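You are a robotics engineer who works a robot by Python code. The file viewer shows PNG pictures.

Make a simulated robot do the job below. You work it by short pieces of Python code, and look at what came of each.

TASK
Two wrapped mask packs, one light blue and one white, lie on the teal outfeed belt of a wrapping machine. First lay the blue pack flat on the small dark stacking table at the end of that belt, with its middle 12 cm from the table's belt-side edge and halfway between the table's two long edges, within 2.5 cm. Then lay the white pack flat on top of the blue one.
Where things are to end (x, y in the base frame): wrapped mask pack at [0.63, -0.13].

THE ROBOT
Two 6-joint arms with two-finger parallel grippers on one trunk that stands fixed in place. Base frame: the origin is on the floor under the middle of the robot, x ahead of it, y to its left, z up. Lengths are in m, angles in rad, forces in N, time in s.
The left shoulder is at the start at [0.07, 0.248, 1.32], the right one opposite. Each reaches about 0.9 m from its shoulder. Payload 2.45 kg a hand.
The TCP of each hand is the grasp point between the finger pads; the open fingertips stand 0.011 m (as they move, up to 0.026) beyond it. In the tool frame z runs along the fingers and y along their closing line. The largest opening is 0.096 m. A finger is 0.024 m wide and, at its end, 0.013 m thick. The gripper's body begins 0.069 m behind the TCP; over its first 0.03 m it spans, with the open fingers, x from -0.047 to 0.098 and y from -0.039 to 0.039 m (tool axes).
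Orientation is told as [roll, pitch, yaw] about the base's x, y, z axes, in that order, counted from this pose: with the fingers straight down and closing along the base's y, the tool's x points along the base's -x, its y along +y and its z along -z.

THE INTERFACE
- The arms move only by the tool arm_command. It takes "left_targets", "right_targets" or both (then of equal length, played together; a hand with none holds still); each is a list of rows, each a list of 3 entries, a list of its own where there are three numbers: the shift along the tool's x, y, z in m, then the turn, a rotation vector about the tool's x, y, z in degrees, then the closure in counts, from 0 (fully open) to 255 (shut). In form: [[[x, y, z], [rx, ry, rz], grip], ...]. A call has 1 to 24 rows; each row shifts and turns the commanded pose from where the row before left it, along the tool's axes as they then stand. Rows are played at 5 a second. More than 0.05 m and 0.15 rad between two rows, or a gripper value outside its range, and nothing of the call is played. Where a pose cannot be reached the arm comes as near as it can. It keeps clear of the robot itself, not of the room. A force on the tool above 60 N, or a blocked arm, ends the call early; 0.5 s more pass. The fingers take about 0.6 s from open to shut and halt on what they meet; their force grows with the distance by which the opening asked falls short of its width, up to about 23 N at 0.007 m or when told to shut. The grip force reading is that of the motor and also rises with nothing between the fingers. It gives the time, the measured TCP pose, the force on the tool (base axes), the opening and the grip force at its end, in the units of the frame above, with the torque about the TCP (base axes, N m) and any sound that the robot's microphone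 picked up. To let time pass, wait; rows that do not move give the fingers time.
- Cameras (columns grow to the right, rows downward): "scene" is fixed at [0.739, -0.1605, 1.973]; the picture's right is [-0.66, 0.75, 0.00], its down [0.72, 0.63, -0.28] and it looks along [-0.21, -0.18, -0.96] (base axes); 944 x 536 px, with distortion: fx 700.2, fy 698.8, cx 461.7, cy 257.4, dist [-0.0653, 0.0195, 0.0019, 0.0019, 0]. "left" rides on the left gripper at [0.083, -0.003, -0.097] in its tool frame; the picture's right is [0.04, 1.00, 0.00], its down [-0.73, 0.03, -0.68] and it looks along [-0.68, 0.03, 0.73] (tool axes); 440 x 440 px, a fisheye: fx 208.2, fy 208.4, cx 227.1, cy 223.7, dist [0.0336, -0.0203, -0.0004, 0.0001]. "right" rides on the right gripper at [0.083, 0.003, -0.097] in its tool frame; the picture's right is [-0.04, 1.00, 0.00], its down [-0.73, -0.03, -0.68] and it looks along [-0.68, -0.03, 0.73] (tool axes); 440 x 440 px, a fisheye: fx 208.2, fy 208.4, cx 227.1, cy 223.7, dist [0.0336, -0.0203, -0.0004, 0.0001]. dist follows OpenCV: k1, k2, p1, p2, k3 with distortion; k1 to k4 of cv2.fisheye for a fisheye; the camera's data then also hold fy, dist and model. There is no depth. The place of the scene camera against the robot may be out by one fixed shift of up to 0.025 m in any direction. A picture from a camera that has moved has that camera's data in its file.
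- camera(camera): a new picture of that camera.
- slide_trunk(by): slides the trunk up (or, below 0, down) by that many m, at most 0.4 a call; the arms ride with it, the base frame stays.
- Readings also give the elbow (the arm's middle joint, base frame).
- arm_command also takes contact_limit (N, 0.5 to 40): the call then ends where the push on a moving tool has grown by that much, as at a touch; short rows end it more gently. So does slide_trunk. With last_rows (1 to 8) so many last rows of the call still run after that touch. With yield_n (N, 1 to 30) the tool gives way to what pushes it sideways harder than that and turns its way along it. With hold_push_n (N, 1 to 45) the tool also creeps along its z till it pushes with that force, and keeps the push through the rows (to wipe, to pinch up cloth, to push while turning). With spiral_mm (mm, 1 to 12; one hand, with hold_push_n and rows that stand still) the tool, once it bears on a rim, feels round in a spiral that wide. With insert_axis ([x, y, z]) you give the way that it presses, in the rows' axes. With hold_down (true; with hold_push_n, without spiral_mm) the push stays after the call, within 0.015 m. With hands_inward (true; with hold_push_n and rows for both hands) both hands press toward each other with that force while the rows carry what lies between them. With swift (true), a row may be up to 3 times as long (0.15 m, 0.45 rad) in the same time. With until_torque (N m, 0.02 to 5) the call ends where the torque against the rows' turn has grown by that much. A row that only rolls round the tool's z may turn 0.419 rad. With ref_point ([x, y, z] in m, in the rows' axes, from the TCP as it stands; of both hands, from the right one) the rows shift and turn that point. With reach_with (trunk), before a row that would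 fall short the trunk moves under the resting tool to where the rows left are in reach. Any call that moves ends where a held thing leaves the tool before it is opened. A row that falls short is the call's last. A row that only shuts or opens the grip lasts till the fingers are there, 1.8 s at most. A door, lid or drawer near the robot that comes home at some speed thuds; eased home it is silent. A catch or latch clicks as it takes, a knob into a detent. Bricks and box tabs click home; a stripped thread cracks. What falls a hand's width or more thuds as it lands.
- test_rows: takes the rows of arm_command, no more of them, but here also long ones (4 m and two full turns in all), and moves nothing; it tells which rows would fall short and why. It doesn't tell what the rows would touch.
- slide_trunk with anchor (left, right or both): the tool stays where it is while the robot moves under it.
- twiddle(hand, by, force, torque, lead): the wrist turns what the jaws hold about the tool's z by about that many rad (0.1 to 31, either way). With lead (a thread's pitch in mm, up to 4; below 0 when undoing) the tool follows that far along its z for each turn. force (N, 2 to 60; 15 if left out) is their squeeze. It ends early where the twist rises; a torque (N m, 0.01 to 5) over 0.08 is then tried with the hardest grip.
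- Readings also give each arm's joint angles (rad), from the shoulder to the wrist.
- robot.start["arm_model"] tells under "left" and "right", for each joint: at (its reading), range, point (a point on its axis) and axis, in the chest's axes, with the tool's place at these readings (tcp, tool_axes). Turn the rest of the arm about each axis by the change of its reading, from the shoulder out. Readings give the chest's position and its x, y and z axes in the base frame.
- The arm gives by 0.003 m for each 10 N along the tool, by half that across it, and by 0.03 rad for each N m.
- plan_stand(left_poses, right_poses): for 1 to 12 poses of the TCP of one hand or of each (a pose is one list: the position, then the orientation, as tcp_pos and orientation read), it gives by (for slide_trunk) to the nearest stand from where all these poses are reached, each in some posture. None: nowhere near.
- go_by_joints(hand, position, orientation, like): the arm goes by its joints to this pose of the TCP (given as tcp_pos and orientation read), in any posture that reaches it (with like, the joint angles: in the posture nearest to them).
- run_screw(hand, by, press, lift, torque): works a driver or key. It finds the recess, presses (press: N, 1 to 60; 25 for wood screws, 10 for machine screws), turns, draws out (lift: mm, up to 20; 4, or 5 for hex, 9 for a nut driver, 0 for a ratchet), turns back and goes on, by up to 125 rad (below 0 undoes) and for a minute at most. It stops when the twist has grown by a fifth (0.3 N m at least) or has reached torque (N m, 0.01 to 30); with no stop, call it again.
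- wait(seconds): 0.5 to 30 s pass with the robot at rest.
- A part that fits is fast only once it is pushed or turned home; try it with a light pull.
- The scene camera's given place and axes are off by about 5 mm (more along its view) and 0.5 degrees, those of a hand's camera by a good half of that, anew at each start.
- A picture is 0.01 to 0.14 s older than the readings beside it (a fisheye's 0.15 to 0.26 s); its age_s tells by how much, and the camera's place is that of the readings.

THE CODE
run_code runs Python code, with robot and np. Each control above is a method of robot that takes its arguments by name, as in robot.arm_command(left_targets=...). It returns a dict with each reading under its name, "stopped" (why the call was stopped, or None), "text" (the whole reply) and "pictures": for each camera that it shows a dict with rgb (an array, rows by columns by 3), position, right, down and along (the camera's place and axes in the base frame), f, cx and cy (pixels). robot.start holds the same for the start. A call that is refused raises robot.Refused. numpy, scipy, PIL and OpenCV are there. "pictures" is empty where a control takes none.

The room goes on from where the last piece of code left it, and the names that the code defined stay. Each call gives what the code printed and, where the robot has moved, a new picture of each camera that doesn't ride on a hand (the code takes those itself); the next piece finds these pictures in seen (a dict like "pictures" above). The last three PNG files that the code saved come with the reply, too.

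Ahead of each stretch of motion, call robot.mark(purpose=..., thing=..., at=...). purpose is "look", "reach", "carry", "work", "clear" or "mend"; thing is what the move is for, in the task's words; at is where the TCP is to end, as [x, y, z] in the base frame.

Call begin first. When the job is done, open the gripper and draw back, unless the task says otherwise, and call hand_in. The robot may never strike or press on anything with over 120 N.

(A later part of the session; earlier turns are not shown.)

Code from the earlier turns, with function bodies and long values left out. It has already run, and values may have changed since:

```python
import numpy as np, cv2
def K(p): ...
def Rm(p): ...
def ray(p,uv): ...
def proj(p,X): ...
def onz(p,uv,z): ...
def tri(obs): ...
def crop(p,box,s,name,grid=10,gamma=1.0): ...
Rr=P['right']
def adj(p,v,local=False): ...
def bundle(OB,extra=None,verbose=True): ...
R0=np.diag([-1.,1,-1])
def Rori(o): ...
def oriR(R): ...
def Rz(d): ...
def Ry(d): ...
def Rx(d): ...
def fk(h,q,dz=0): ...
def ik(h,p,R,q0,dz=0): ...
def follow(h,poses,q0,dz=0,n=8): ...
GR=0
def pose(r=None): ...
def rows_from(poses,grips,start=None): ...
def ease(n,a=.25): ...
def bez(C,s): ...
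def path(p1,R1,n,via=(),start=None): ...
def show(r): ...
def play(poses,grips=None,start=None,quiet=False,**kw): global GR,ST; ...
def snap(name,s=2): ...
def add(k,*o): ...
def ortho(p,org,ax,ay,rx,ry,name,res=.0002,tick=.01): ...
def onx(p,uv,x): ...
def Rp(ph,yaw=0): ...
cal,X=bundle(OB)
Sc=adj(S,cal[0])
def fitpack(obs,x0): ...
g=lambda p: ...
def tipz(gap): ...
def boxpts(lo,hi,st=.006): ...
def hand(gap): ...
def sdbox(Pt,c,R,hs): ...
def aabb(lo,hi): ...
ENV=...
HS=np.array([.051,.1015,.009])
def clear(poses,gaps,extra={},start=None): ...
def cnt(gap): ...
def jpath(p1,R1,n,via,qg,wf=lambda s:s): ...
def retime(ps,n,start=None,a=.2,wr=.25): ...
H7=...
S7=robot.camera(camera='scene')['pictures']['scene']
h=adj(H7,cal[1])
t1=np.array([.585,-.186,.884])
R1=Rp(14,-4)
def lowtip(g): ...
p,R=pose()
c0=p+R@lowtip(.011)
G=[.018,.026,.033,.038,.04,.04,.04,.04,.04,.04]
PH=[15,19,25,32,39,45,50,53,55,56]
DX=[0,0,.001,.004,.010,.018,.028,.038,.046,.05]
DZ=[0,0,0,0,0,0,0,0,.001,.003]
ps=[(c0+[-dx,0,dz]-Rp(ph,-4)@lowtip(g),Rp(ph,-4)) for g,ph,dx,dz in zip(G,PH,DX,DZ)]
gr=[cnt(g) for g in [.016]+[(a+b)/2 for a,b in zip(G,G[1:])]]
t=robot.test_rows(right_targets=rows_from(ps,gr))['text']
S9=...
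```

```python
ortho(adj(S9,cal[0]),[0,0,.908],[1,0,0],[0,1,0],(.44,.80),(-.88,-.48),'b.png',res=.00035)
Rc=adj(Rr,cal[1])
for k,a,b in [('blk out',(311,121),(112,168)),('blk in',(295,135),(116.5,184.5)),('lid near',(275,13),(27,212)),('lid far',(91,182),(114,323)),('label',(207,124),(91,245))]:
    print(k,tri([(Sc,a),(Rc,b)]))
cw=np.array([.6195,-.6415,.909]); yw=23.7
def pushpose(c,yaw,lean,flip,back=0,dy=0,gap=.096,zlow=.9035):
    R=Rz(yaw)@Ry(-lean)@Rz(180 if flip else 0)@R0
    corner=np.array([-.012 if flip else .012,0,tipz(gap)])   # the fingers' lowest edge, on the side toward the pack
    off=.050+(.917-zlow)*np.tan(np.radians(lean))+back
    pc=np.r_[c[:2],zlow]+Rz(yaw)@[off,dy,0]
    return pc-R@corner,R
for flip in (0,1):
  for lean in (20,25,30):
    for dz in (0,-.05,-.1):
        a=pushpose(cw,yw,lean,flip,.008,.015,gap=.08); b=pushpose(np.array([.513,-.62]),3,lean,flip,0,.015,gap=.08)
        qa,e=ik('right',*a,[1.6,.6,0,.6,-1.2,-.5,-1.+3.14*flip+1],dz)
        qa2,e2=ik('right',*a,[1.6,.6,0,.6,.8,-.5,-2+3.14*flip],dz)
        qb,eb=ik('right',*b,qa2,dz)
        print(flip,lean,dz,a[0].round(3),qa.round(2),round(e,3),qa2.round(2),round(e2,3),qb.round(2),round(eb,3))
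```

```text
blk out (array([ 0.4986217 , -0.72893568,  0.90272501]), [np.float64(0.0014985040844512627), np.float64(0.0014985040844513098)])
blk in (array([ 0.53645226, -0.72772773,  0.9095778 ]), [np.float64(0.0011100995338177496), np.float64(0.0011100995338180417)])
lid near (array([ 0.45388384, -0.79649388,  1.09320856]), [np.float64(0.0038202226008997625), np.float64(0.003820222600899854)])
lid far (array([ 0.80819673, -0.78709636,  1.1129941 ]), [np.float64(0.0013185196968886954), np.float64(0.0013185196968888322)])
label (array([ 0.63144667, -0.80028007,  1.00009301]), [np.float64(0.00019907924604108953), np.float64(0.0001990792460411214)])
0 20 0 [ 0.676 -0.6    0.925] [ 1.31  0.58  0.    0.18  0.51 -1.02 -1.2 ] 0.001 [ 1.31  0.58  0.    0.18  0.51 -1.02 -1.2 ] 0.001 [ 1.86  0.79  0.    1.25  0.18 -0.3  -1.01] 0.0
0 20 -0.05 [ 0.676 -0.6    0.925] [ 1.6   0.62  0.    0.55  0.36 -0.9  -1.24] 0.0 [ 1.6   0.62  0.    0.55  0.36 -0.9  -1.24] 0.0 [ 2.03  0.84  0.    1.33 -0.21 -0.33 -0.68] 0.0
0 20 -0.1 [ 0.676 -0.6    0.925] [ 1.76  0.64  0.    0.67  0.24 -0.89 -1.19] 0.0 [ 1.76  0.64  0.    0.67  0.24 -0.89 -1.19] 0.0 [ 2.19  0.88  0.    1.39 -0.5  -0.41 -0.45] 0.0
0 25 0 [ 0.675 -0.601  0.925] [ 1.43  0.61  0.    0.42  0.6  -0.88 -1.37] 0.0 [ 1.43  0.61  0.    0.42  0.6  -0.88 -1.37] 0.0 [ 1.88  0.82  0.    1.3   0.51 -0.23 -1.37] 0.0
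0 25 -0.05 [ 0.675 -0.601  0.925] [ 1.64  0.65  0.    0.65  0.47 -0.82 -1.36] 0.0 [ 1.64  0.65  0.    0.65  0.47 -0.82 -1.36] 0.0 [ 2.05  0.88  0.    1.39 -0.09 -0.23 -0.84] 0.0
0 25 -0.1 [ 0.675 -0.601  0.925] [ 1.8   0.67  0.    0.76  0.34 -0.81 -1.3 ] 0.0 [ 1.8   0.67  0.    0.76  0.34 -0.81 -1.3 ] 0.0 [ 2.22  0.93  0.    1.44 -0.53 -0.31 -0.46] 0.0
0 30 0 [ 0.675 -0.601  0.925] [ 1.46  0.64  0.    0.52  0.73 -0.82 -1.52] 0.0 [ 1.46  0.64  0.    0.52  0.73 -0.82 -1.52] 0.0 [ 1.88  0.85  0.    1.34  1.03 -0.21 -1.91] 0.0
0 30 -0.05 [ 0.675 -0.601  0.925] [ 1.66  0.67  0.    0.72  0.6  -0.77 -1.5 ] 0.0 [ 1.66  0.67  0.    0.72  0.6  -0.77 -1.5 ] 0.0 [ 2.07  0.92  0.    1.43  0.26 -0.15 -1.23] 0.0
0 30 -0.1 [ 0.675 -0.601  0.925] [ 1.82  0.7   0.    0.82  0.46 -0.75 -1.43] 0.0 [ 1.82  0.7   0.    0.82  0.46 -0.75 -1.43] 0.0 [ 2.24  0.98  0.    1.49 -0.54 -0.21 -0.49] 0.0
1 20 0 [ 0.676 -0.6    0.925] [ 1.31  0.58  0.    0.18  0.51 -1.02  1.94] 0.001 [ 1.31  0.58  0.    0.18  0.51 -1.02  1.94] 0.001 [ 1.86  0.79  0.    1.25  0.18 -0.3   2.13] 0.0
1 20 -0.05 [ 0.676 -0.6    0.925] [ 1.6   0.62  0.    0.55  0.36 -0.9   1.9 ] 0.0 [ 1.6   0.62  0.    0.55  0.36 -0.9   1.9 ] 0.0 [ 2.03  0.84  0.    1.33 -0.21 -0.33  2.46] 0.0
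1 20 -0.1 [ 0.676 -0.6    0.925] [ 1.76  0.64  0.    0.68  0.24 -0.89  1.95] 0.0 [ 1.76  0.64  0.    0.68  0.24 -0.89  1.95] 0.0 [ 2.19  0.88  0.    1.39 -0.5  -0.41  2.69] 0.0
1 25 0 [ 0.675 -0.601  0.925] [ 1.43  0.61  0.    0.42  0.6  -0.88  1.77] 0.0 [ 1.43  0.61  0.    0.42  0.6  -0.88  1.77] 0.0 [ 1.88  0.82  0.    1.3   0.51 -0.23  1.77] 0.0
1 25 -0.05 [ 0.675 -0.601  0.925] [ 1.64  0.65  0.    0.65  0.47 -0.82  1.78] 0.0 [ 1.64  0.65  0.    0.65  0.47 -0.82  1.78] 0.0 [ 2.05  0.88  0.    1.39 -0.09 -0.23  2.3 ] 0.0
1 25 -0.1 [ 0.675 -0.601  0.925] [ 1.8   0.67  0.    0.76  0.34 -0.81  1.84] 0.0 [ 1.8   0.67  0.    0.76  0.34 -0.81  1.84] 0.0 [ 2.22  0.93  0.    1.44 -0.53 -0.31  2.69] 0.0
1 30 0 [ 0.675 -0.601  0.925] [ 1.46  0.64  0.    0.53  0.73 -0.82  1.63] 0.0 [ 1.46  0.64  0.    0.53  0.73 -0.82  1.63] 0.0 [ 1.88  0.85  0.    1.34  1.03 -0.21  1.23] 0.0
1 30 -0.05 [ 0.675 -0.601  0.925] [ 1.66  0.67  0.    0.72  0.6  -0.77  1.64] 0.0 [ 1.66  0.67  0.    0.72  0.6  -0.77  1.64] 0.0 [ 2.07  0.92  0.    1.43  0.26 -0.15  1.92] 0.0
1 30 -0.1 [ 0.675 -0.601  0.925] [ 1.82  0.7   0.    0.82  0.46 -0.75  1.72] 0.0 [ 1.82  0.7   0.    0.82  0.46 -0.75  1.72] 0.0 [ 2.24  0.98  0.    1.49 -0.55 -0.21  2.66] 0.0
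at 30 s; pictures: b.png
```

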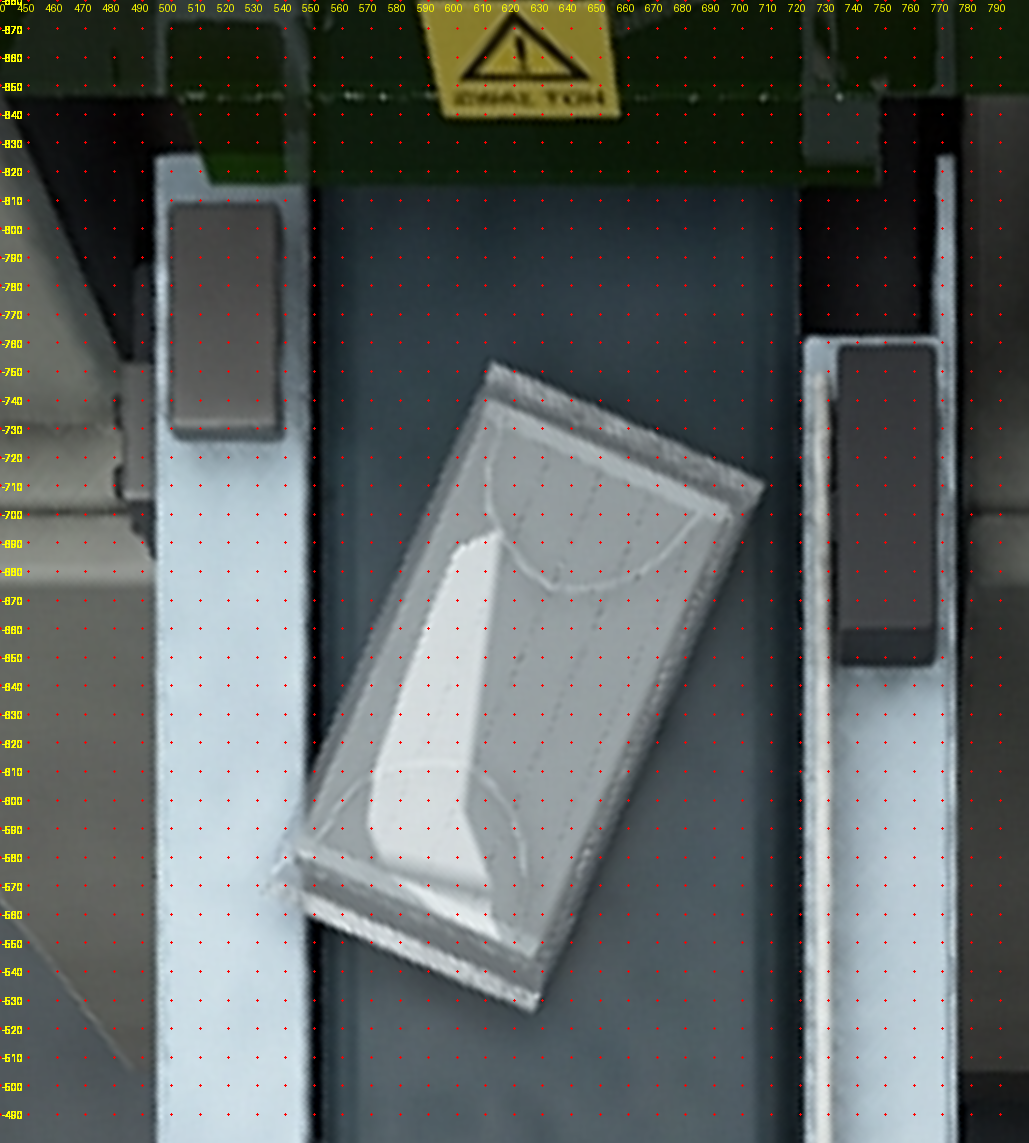

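```python
ENV['nblock']=aabb((.498,-.81,.89),(.538,-.726,.91)); ENV['fblock']=aabb((.733,-.75,.89),(.77,-.647,.94)); ENV['guard']=aabb((.44,-1.0,.93),(.82,-.785,1.13))
ENV['blue']=(np.array([.634,-.132,.864]),Rz(2.8),HS)
def dragpose(c,yaw,zlow,lean=25,gap=.08,loc=(.032,.005)):
    R=Rz(yaw)@Ry(-lean)@Rz(180)@R0
    pc=np.r_[c[:2],zlow]+Rz(yaw)@[loc[0],loc[1],0]
    return pc-R@np.array([-.012,0,tipz(gap)]),R
cw=np.array([.6205,-.6405,.906]); yw=23.6
a=dragpose(cw,yw,.928)
ps=retime(jpath(*a,40,[[.553,-.185,1.03],[.64,-.58,1.03]],[1.5,.6,0,.6,.6,-.8,1.8]),18)
gaps=np.r_[[.04]*3,np.linspace(.04,.08,10),[.08]*5]
clear(ps,gaps,{'white':(cw,Rz(yw),HS)})
gr=[cnt(g) for g in gaps]
rw=rows_from(ps,gr)
print(robot.test_rows(right_targets=rw)['text'],max(np.linalg.norm(r[1]) for r in rw),max(np.linalg.norm(r[0]) for r in rw))
q,_=ik('right',*a,[1.5,.6,0,.6,.6,-.8,1.8])
follow('right',[dragpose(cw,yw,.908),dragpose([.595,-.62],yw,.908),dragpose([.555,-.59],17,.908),dragpose([.513,-.565],3,.909)],q)
```

```text
q0 [ 1.83 -0.22  0.    1.87  0.19  0.62  1.67] q1 [ 1.59  0.69  0.    0.64  0.53 -0.81  1.7 ] 1.4452744746824766e-14 2.1870413469519848e-12
[ 1.59 -0.23  0.    0.64  0.19 -0.81  1.67] [2.11 0.72 0.   1.92 0.53 0.62 1.7 ]
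[ 0.568 -0.191  0.909] pitch 57 gap 0.040 {'table': 14, 'blue': 20}
[ 0.567 -0.194  0.925] pitch 58 gap 0.040 {'table': 30, 'blue': 29}
[ 0.567 -0.206  0.945] pitch 61 gap 0.040 {}
[ 0.57  -0.229  0.965] pitch 64 gap 0.040 {}
[ 0.574 -0.254  0.978] pitch 67 gap 0.044 {}
[ 0.579 -0.28   0.987] pitch 70 gap 0.049 {}
[ 0.584 -0.307  0.994] pitch 73 gap 0.053 {}
[ 0.589 -0.335  0.999] pitch 77 gap 0.058 {}
[ 0.595 -0.364  1.002] pitch 80 gap 0.062 {}
[ 0.601 -0.395  1.004] pitch 84 gap 0.067 {}
[ 0.608 -0.429  1.005] pitch 87 gap 0.071 {}
[ 0.616 -0.465  1.004] pitch 90 gap 0.076 {}
[ 0.624 -0.504  1.   ] pitch 92 gap 0.080 {}
[ 0.633 -0.544  0.992] pitch 93 gap 0.080 {}
[ 0.642 -0.584  0.979] pitch 92 gap 0.080 {}
[ 0.647 -0.608  0.965] pitch 91 gap 0.080 {'white': 28}
[ 0.65  -0.619  0.954] pitch 90 gap 0.080 {'white': 17}
[ 0.651 -0.622  0.95 ] pitch 90 gap 0.080 {'belt': 28, 'white': 13}
every row is in reach 7.664160554825335 0.042301499488128974
[ 0.651 -0.622  0.93 ] [ 1.51  0.67  0.    0.57  0.59 -0.83  1.69] 0.0 elbow [ 0.36 -0.48  1.27] wrist [ 0.57 -0.66  1.12]
[ 0.625 -0.601  0.93 ] [ 1.68  0.71  0.    0.9   0.55 -0.64  1.58] 0.0 elbow [ 0.36 -0.49  1.32] wrist [ 0.55 -0.64  1.12]
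[ 0.587 -0.575  0.93 ] [ 1.86  0.77  0.    1.25  0.54 -0.36  1.57] 0.0 elbow [ 0.34 -0.51  1.37] wrist [ 0.5  -0.6   1.12]
[ 0.548 -0.558  0.931] [ 1.98  0.84  0.    1.53  0.72 -0.05  1.53] 0.0 elbow [ 0.31 -0.53  1.39] wrist [ 0.46 -0.56  1.12]
at 30 s; pictures: scene
```

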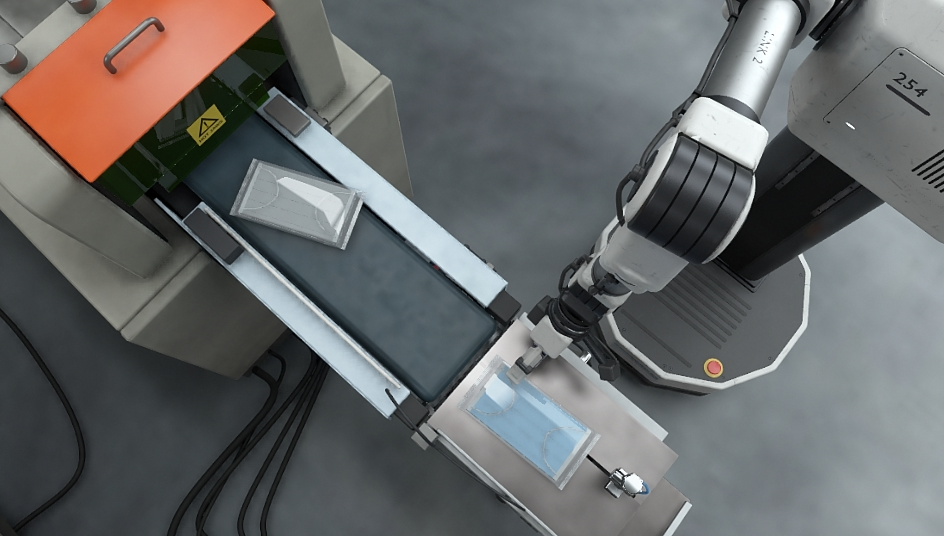

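```python
robot.mark(purpose='reach',thing='white mask pack',at=dragpose(cw,yw,.908)[0].tolist())
play(ps,gr);print(a[0])
H10=snap('h10.png',3)
ortho(adj(H10,cal[1]),[cw[0],cw[1],.913],Rz(yw)[:,0],Rz(yw)[:,1],(-.09,.09),(-.13,.13),'b.png',res=.00025)
```

```text
stopped: None | t 34.8
   right_tcp_pos [0.6497, -0.621, 0.9482]
   right_orientation [-0.006, 0.437, -2.733]
   right_force [0.5, -0.2, 0.9]
   right_wrist_torque [0.01, 0.01, 0.02]
   right_finger_gap 0.0805
   right_grip_force 0.2
   right_joint angles [1.637, 0.702, 0.0, 0.719, 0.518, -0.77, 1.676]
   chest position [0.0074, -0.0019, 1.3196]
  > right joints allow a turn about the tool's z of: [1.222, -4.712]
[ 0.65068805 -0.62185481  0.94968685]
at 35 s; pictures: scene, h10.png, b.png
```

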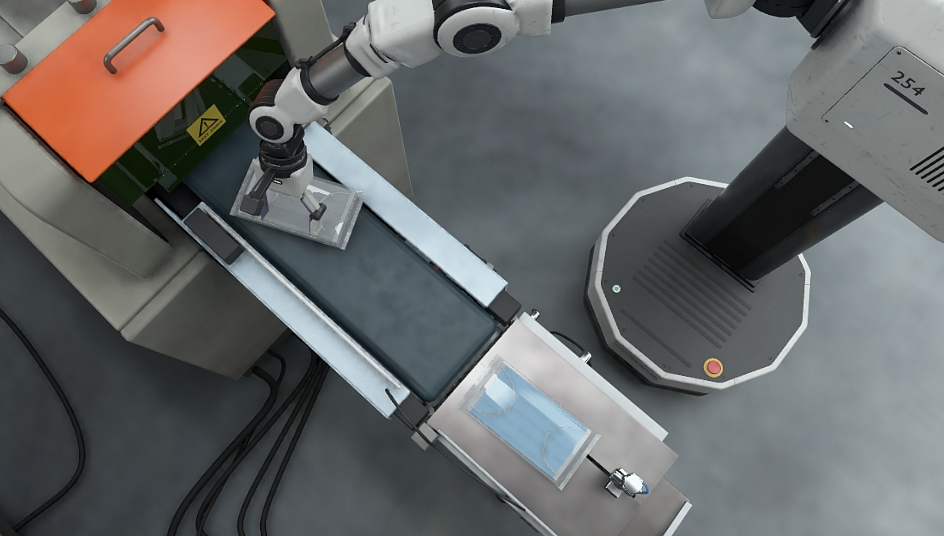

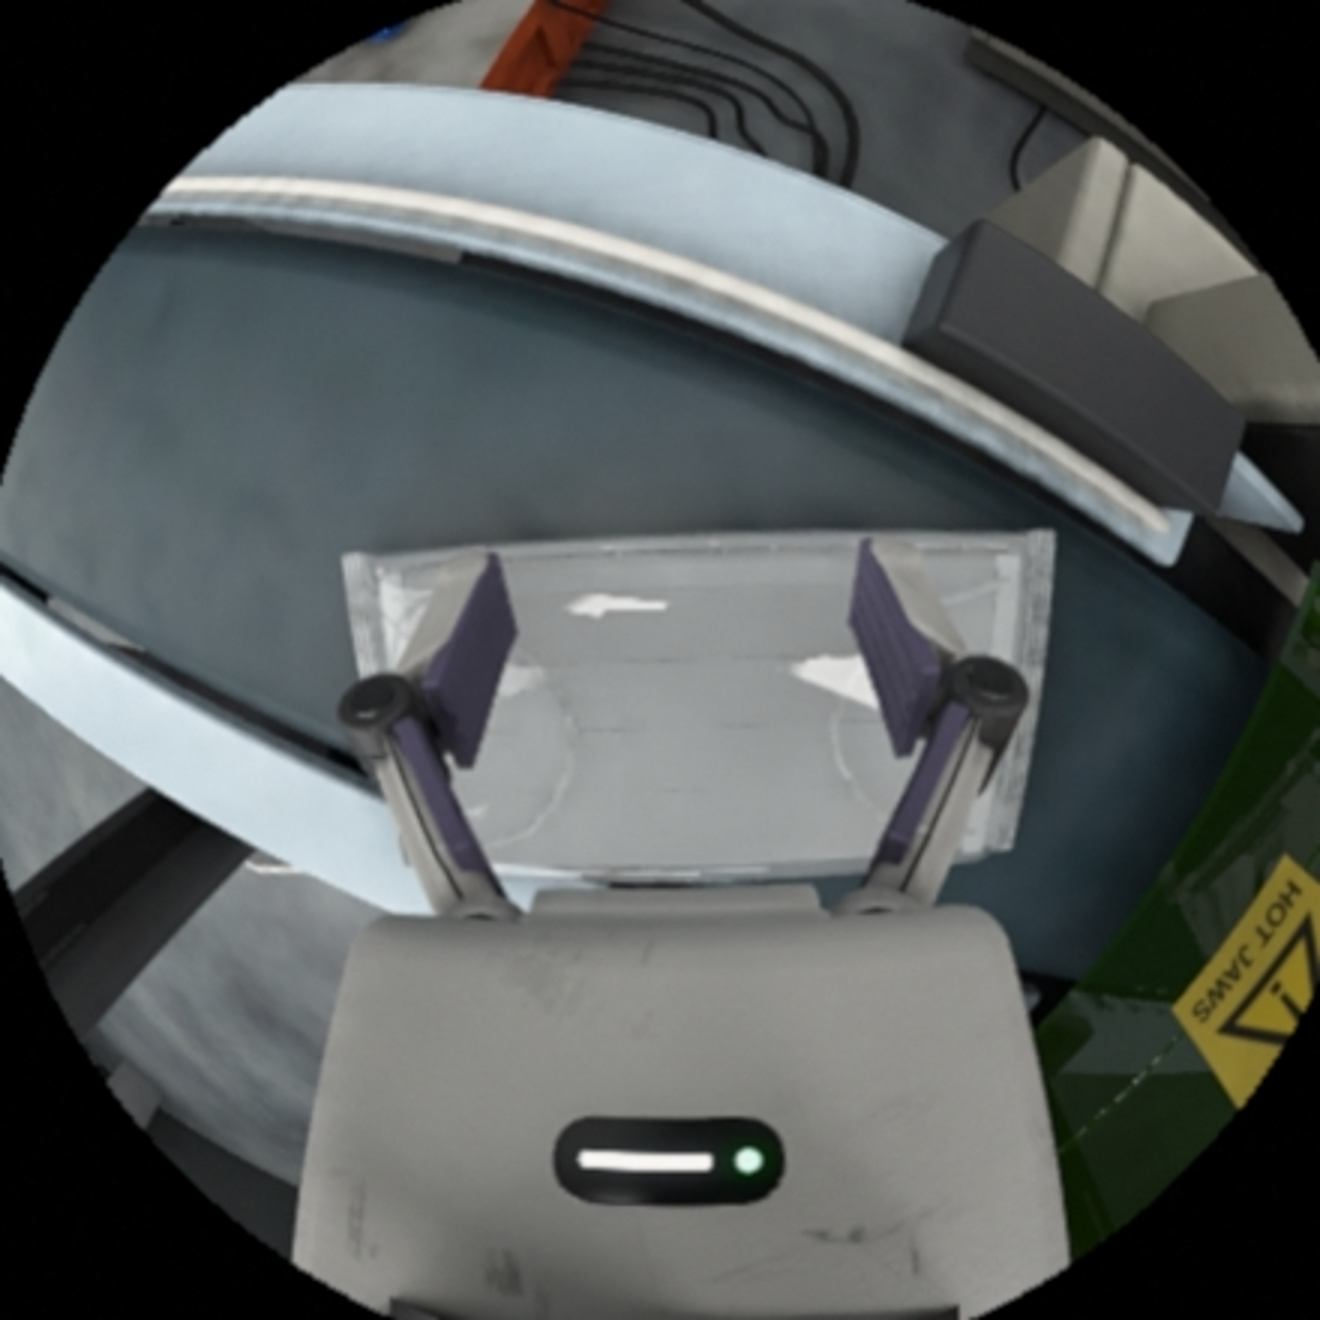

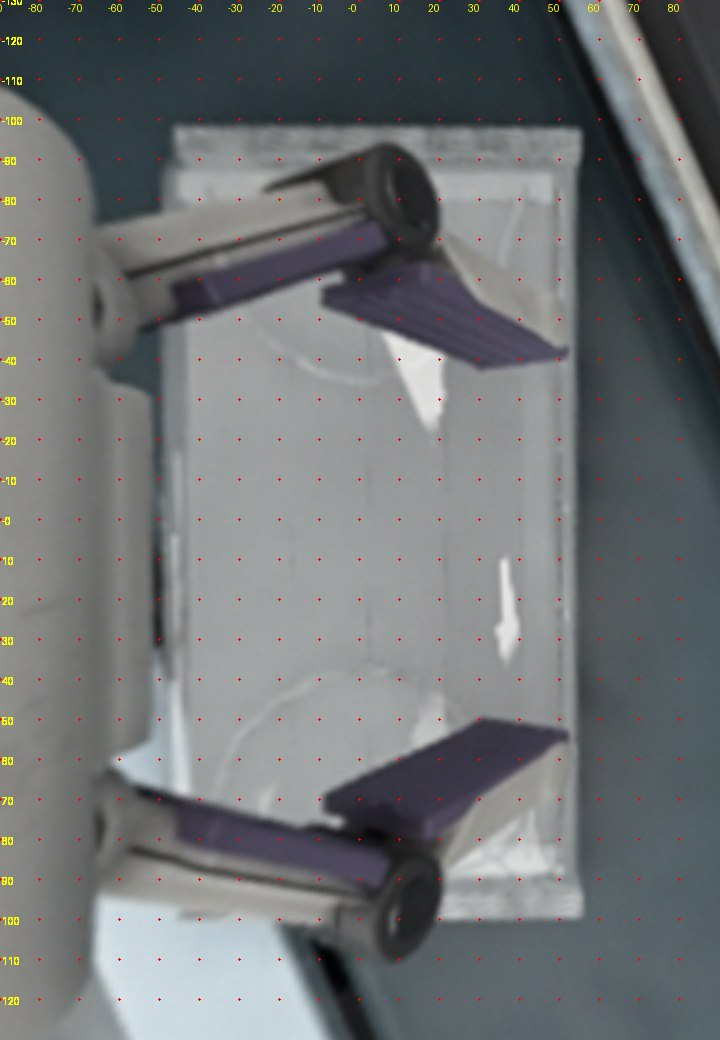

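```python
a=dragpose(cw,yw,.908)
play(path(*a,5),contact_limit=5);print(a[0])
H11=snap('h11.png',3)
p,R=pose();print(p+R@np.array([-.012,0,tipz(.08)]))
```

```text
stopped: stopped in row 5 (right hand): the force on the tool changed by as much as was asked; the commanded pose now lies on the row's line, as far along as the tool got | t 36.7
   right_tcp_pos [0.6498, -0.6224, 0.9329]
   right_orientation [0.001, 0.437, -2.73]
   right_force [-0.3, 0.7, 4.6]
   right_wrist_torque [0.03, 0.02, -0.03]
   right_finger_gap 0.0808
   right_grip_force 1.2
   right_joint angles [1.574, 0.688, 0.0, 0.661, 0.564, -0.782, 1.662]
   chest position [0.0046, -0.0006, 1.319]
  > right joints allow a turn about the tool's z of: [1.222, -4.538]
  > stopped in row 5 (right hand): the force on the tool changed by as much as was asked; the commanded pose now lies on the row's line, as far along as the tool got
[ 0.65068805 -0.62185481  0.92968685]
[ 0.64695403 -0.62366234  0.91121108]
at 37 s; pictures: scene, h11.png
```

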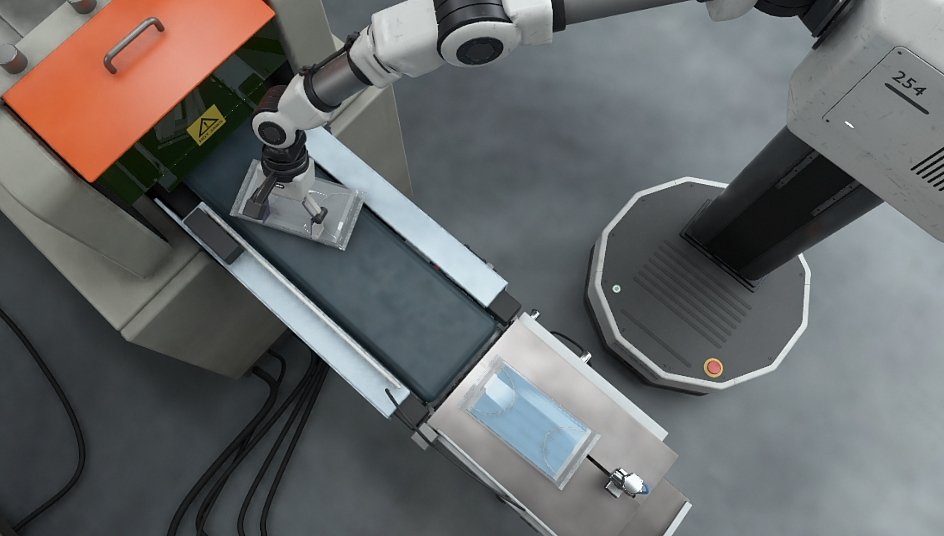

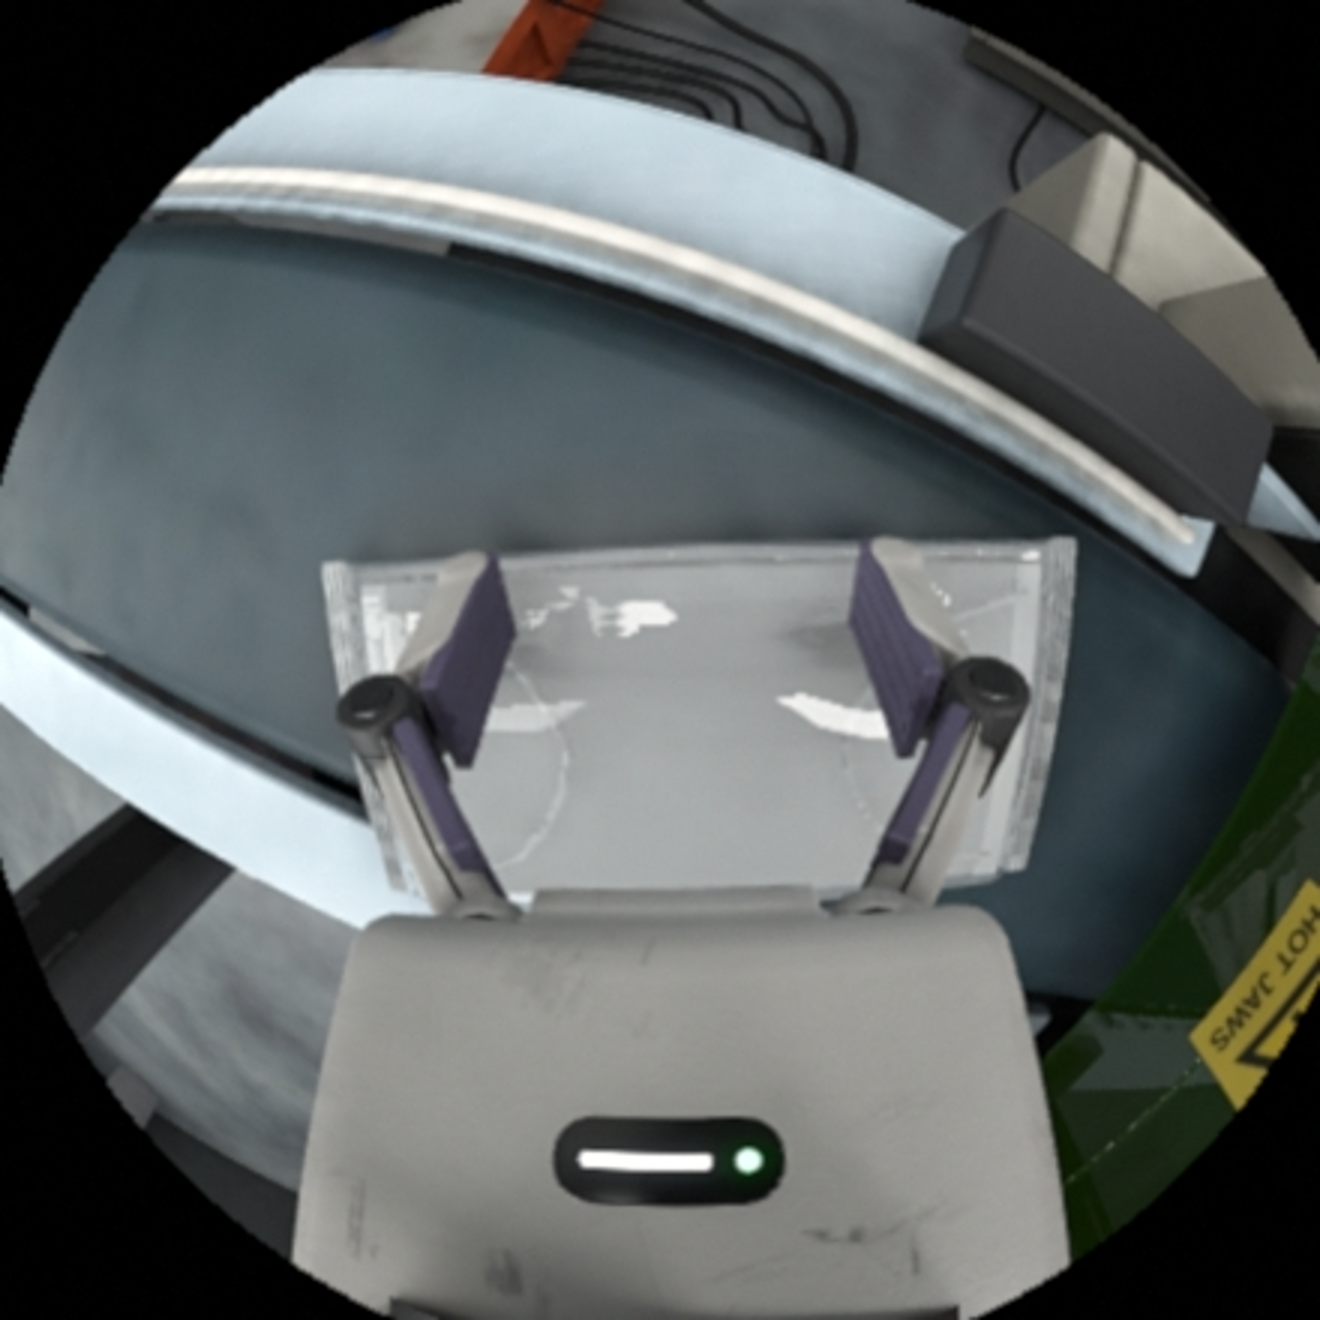

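```python
p,R=pose(); PD0,RD0=p.copy(),R.copy()
robot.mark(purpose='work',thing='white mask pack',at=[.548,-.558,.934])
play(path(p+[-.028,.023,0],R,6))
H12=snap('h12.png',3)
S12=robot.camera(camera='scene')['pictures']['scene']
ortho(adj(S12,cal[0]),[0,0,.908],[1,0,0],[0,1,0],(.42,.76),(-.80,-.42),'b.png',res=.00035)
```

```text
stopped: None | t 38.2
   right_tcp_pos [0.6234, -0.5981, 0.9336]
   right_orientation [0.004, 0.44, -2.728]
   right_force [0.9, -1.7, 3.5]
   right_wrist_torque [-0.01, -0.03, 0.0]
   right_finger_gap 0.0811
   right_grip_force 0.7
   right_joint angles [1.744, 0.731, 0.0, 0.984, 0.531, -0.585, 1.567]
   chest position [0.0046, -0.0008, 1.319]
  > right joints allow a turn about the tool's z of: [1.396, -4.538]
at 38 s; pictures: scene, h12.png, b.png
```

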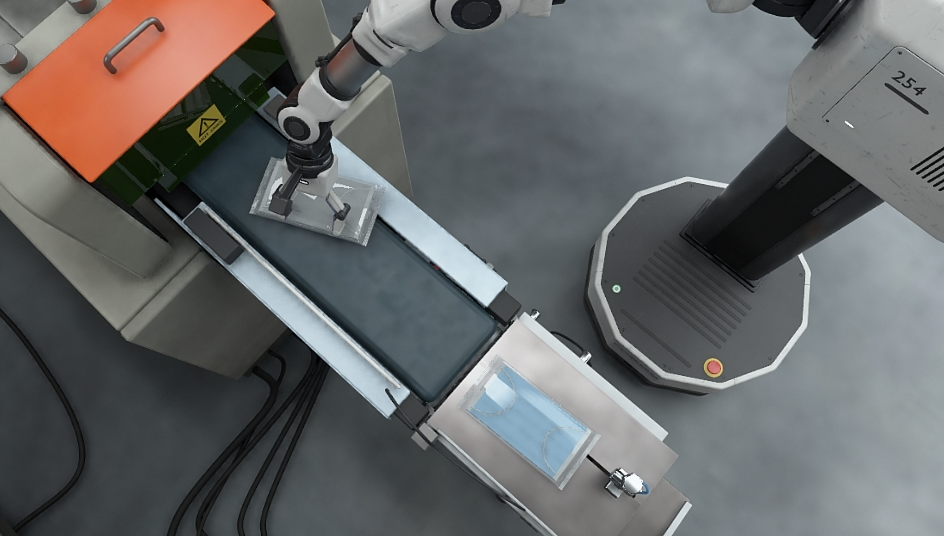

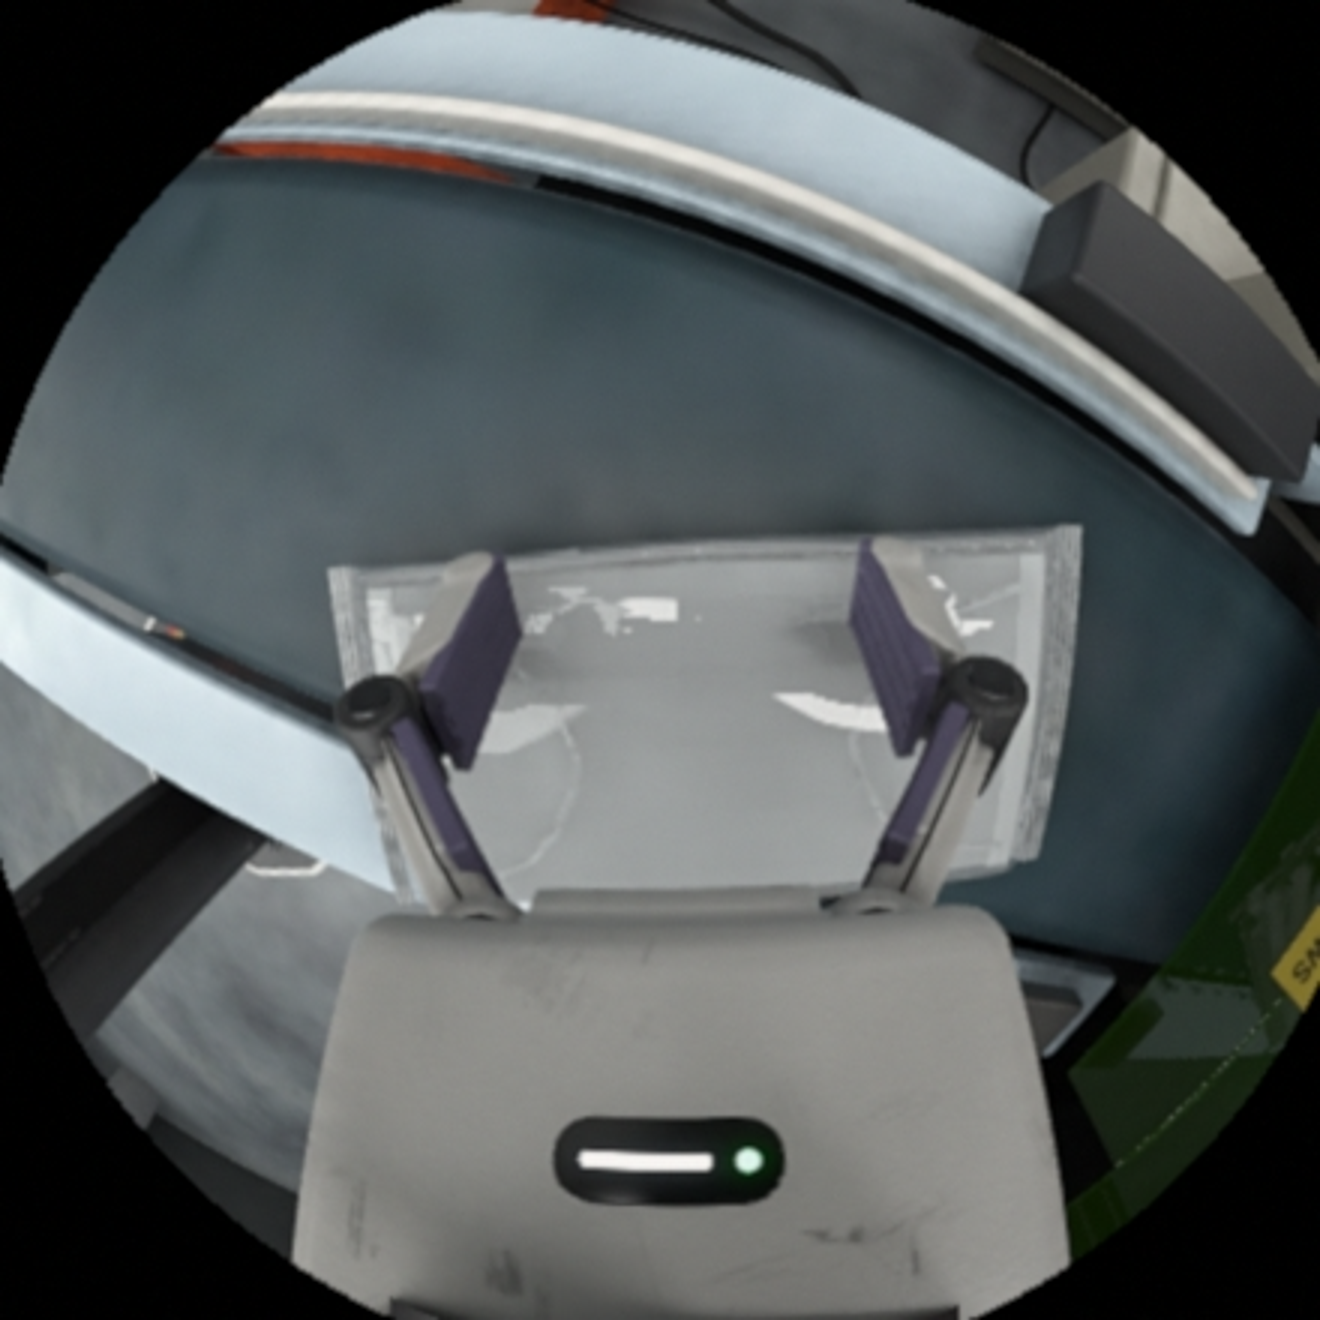

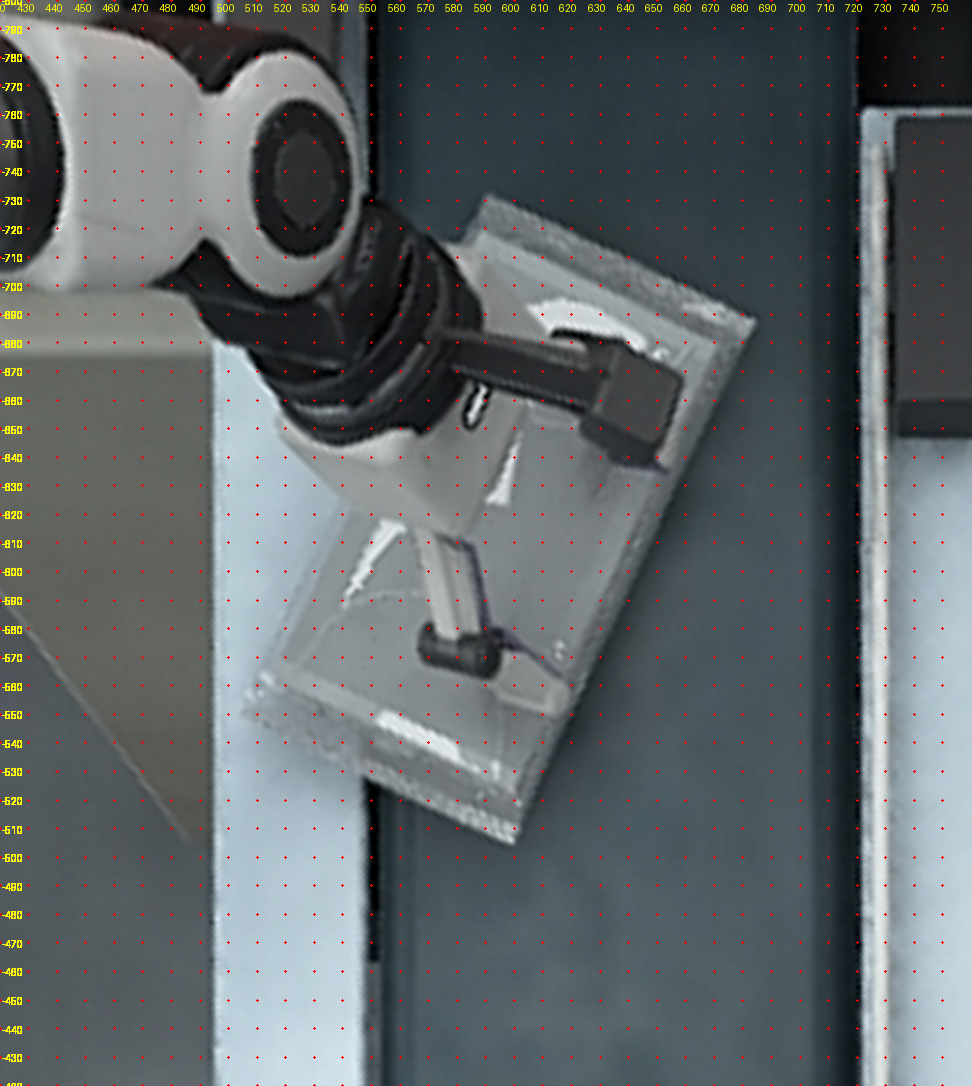

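```python
a=dragpose([.552,-.586],14,.912,lean=20,loc=(.030,.0066))
play(path(*a,8))
H13=snap('h13.png',3)
S13=robot.camera(camera='scene')['pictures']['scene']
ortho(adj(S13,cal[0]),[0,0,.908],[1,0,0],[0,1,0],(.42,.76),(-.80,-.42),'b.png',res=.00035)
p,R=pose();print(p+R@np.array([-.012,0,tipz(.08)]))
```

```text
stopped: None | t 40.6
   right_tcp_pos [0.5838, -0.5698, 0.934]
   right_orientation [0.003, 0.349, -2.893]
   right_force [1.9, -1.1, 2.8]
   right_wrist_torque [-0.02, 0.0, 0.01]
   right_finger_gap 0.0881
   right_grip_force 0.1
   right_joint angles [1.901, 0.761, 0.0, 1.299, 0.211, -0.326, 1.944]
   chest position [0.0048, -0.0007, 1.319]
  > right joints allow a turn about the tool's z of: [1.047, -4.887]
[ 0.57896001 -0.57108534  0.91266869]
at 41 s; pictures: scene, h13.png, b.png
```

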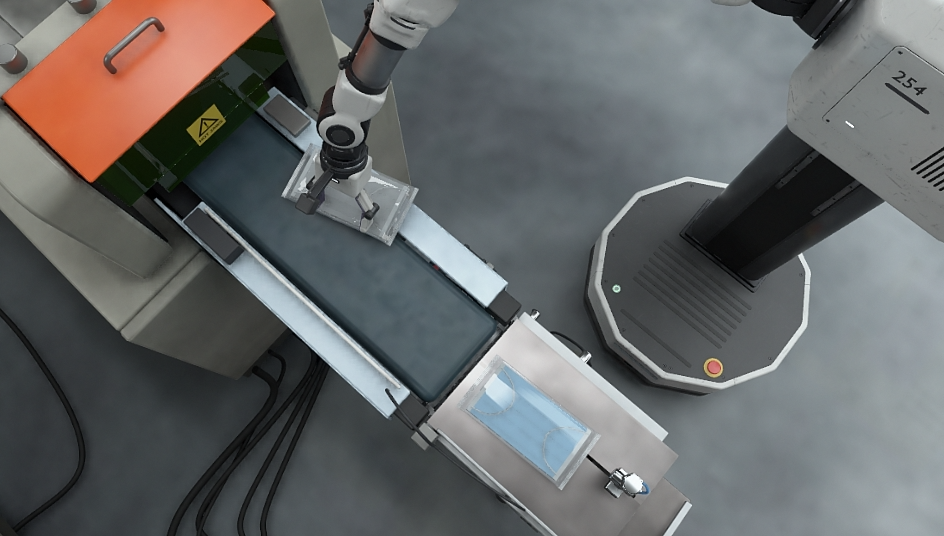

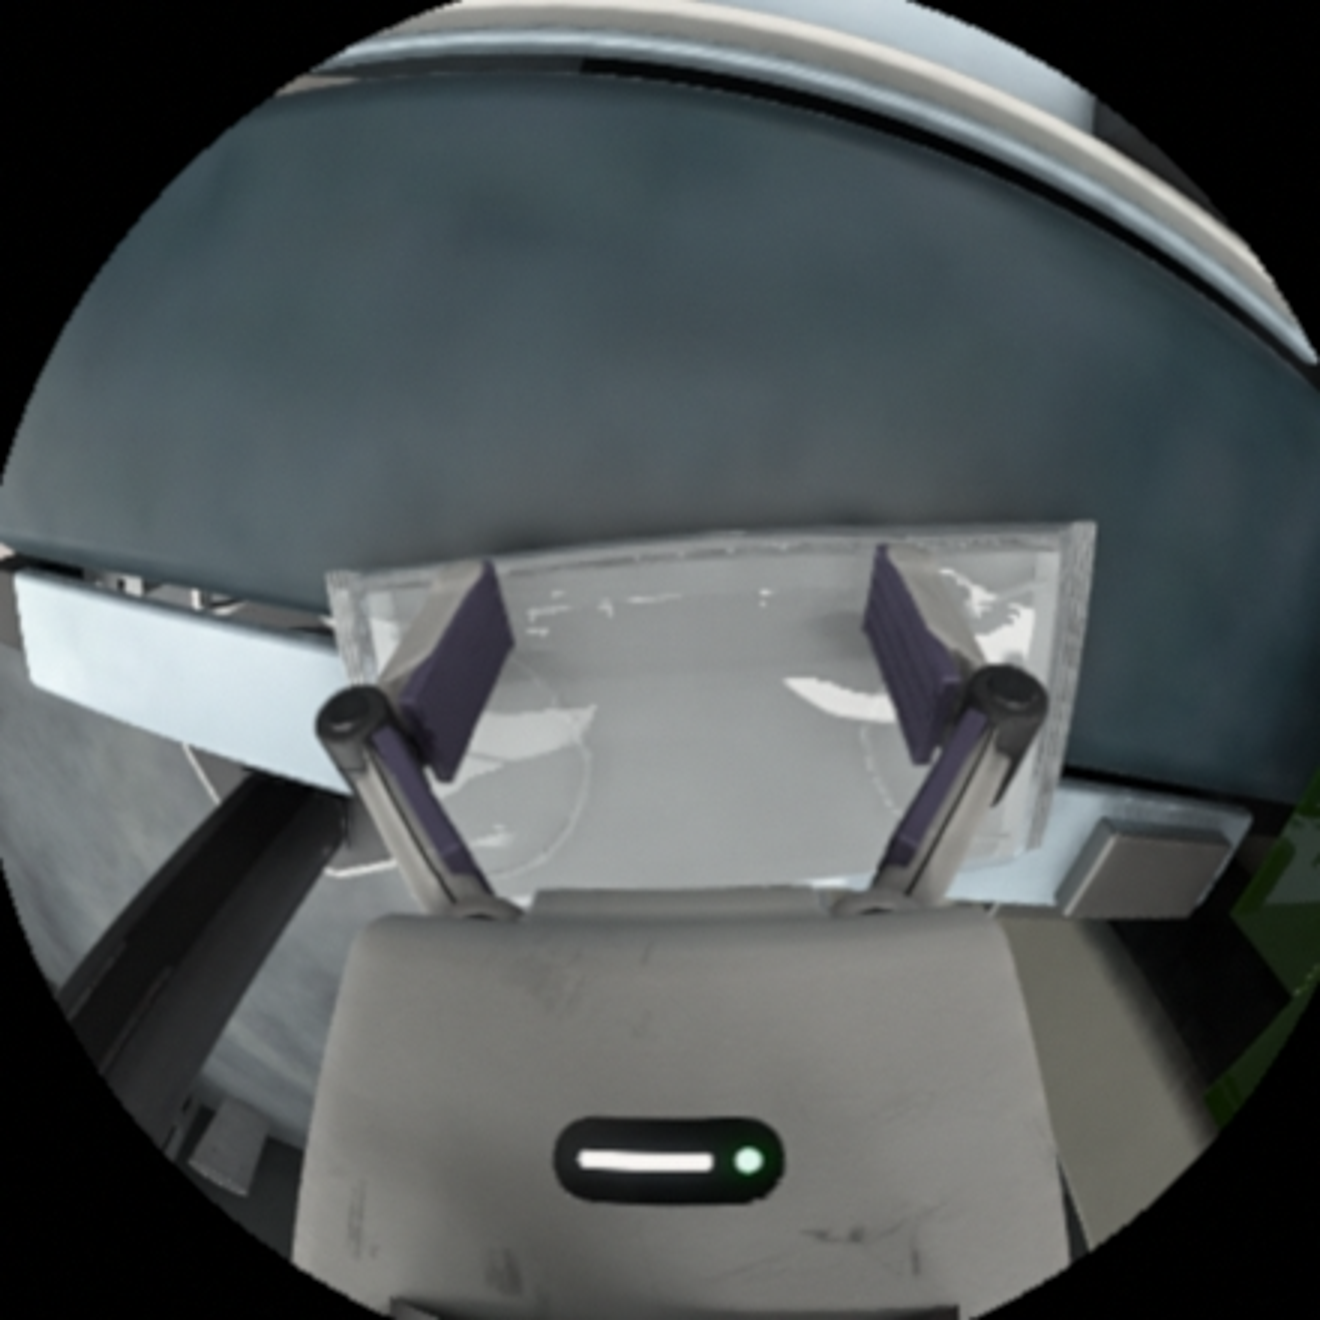

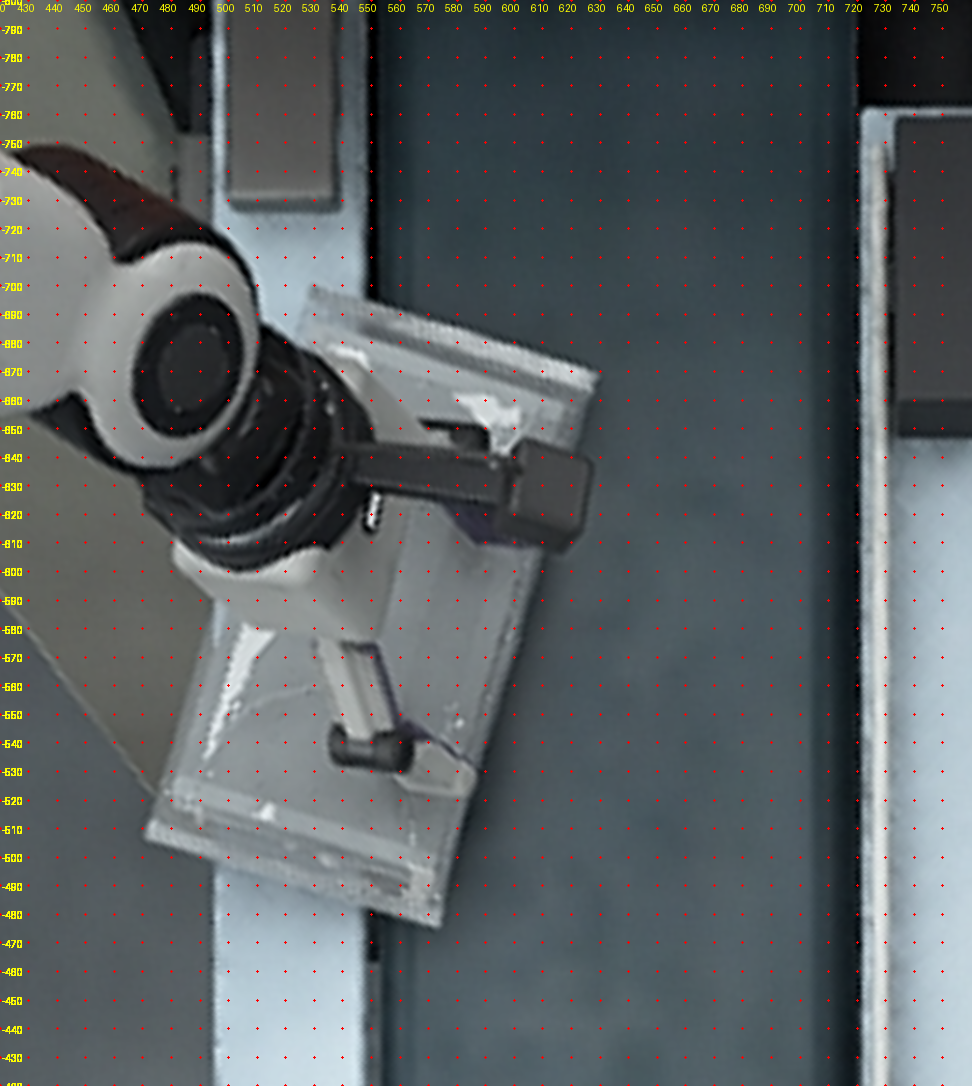

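```python
a=dragpose([.5135,-.574],-1,.9135,lean=16,loc=(.0308,.0098))
ps=path(*a,8)
t=robot.test_rows(right_targets=rows_from(ps,[GR]*8))['text'];print(t)
if t.startswith('every'):
    play(ps)
    H14=snap('h14.png',3)
    S14=robot.camera(camera='scene')['pictures']['scene']
    ortho(adj(S14,cal[0]),[0,0,.908],[1,0,0],[0,1,0],(.42,.76),(-.80,-.42),'b.png',res=.00035)
    p,R=pose();print(p+R@np.array([-.012,0,tipz(.08)]))
```

```text
every row is in reach
stopped: None | t 43.0
   right_tcp_pos [0.5517, -0.5662, 0.9344]
   right_orientation [-0.004, 0.28, 3.127]
   right_force [2.9, 0.3, 6.0]
   right_wrist_torque [-0.02, 0.0, -0.03]
   right_finger_gap 0.0783
   right_grip_force 1.3
   right_joint angles [1.977, 0.792, 0.0, 1.447, -0.398, -0.225, 2.758]
   chest position [0.0045, -0.0004, 1.319]
  > right joints allow a turn about the tool's z of: [0.175, -5.76]
[ 0.54523551 -0.56603232  0.91346475]
at 44 s; pictures: scene, h14.png, b.png
```

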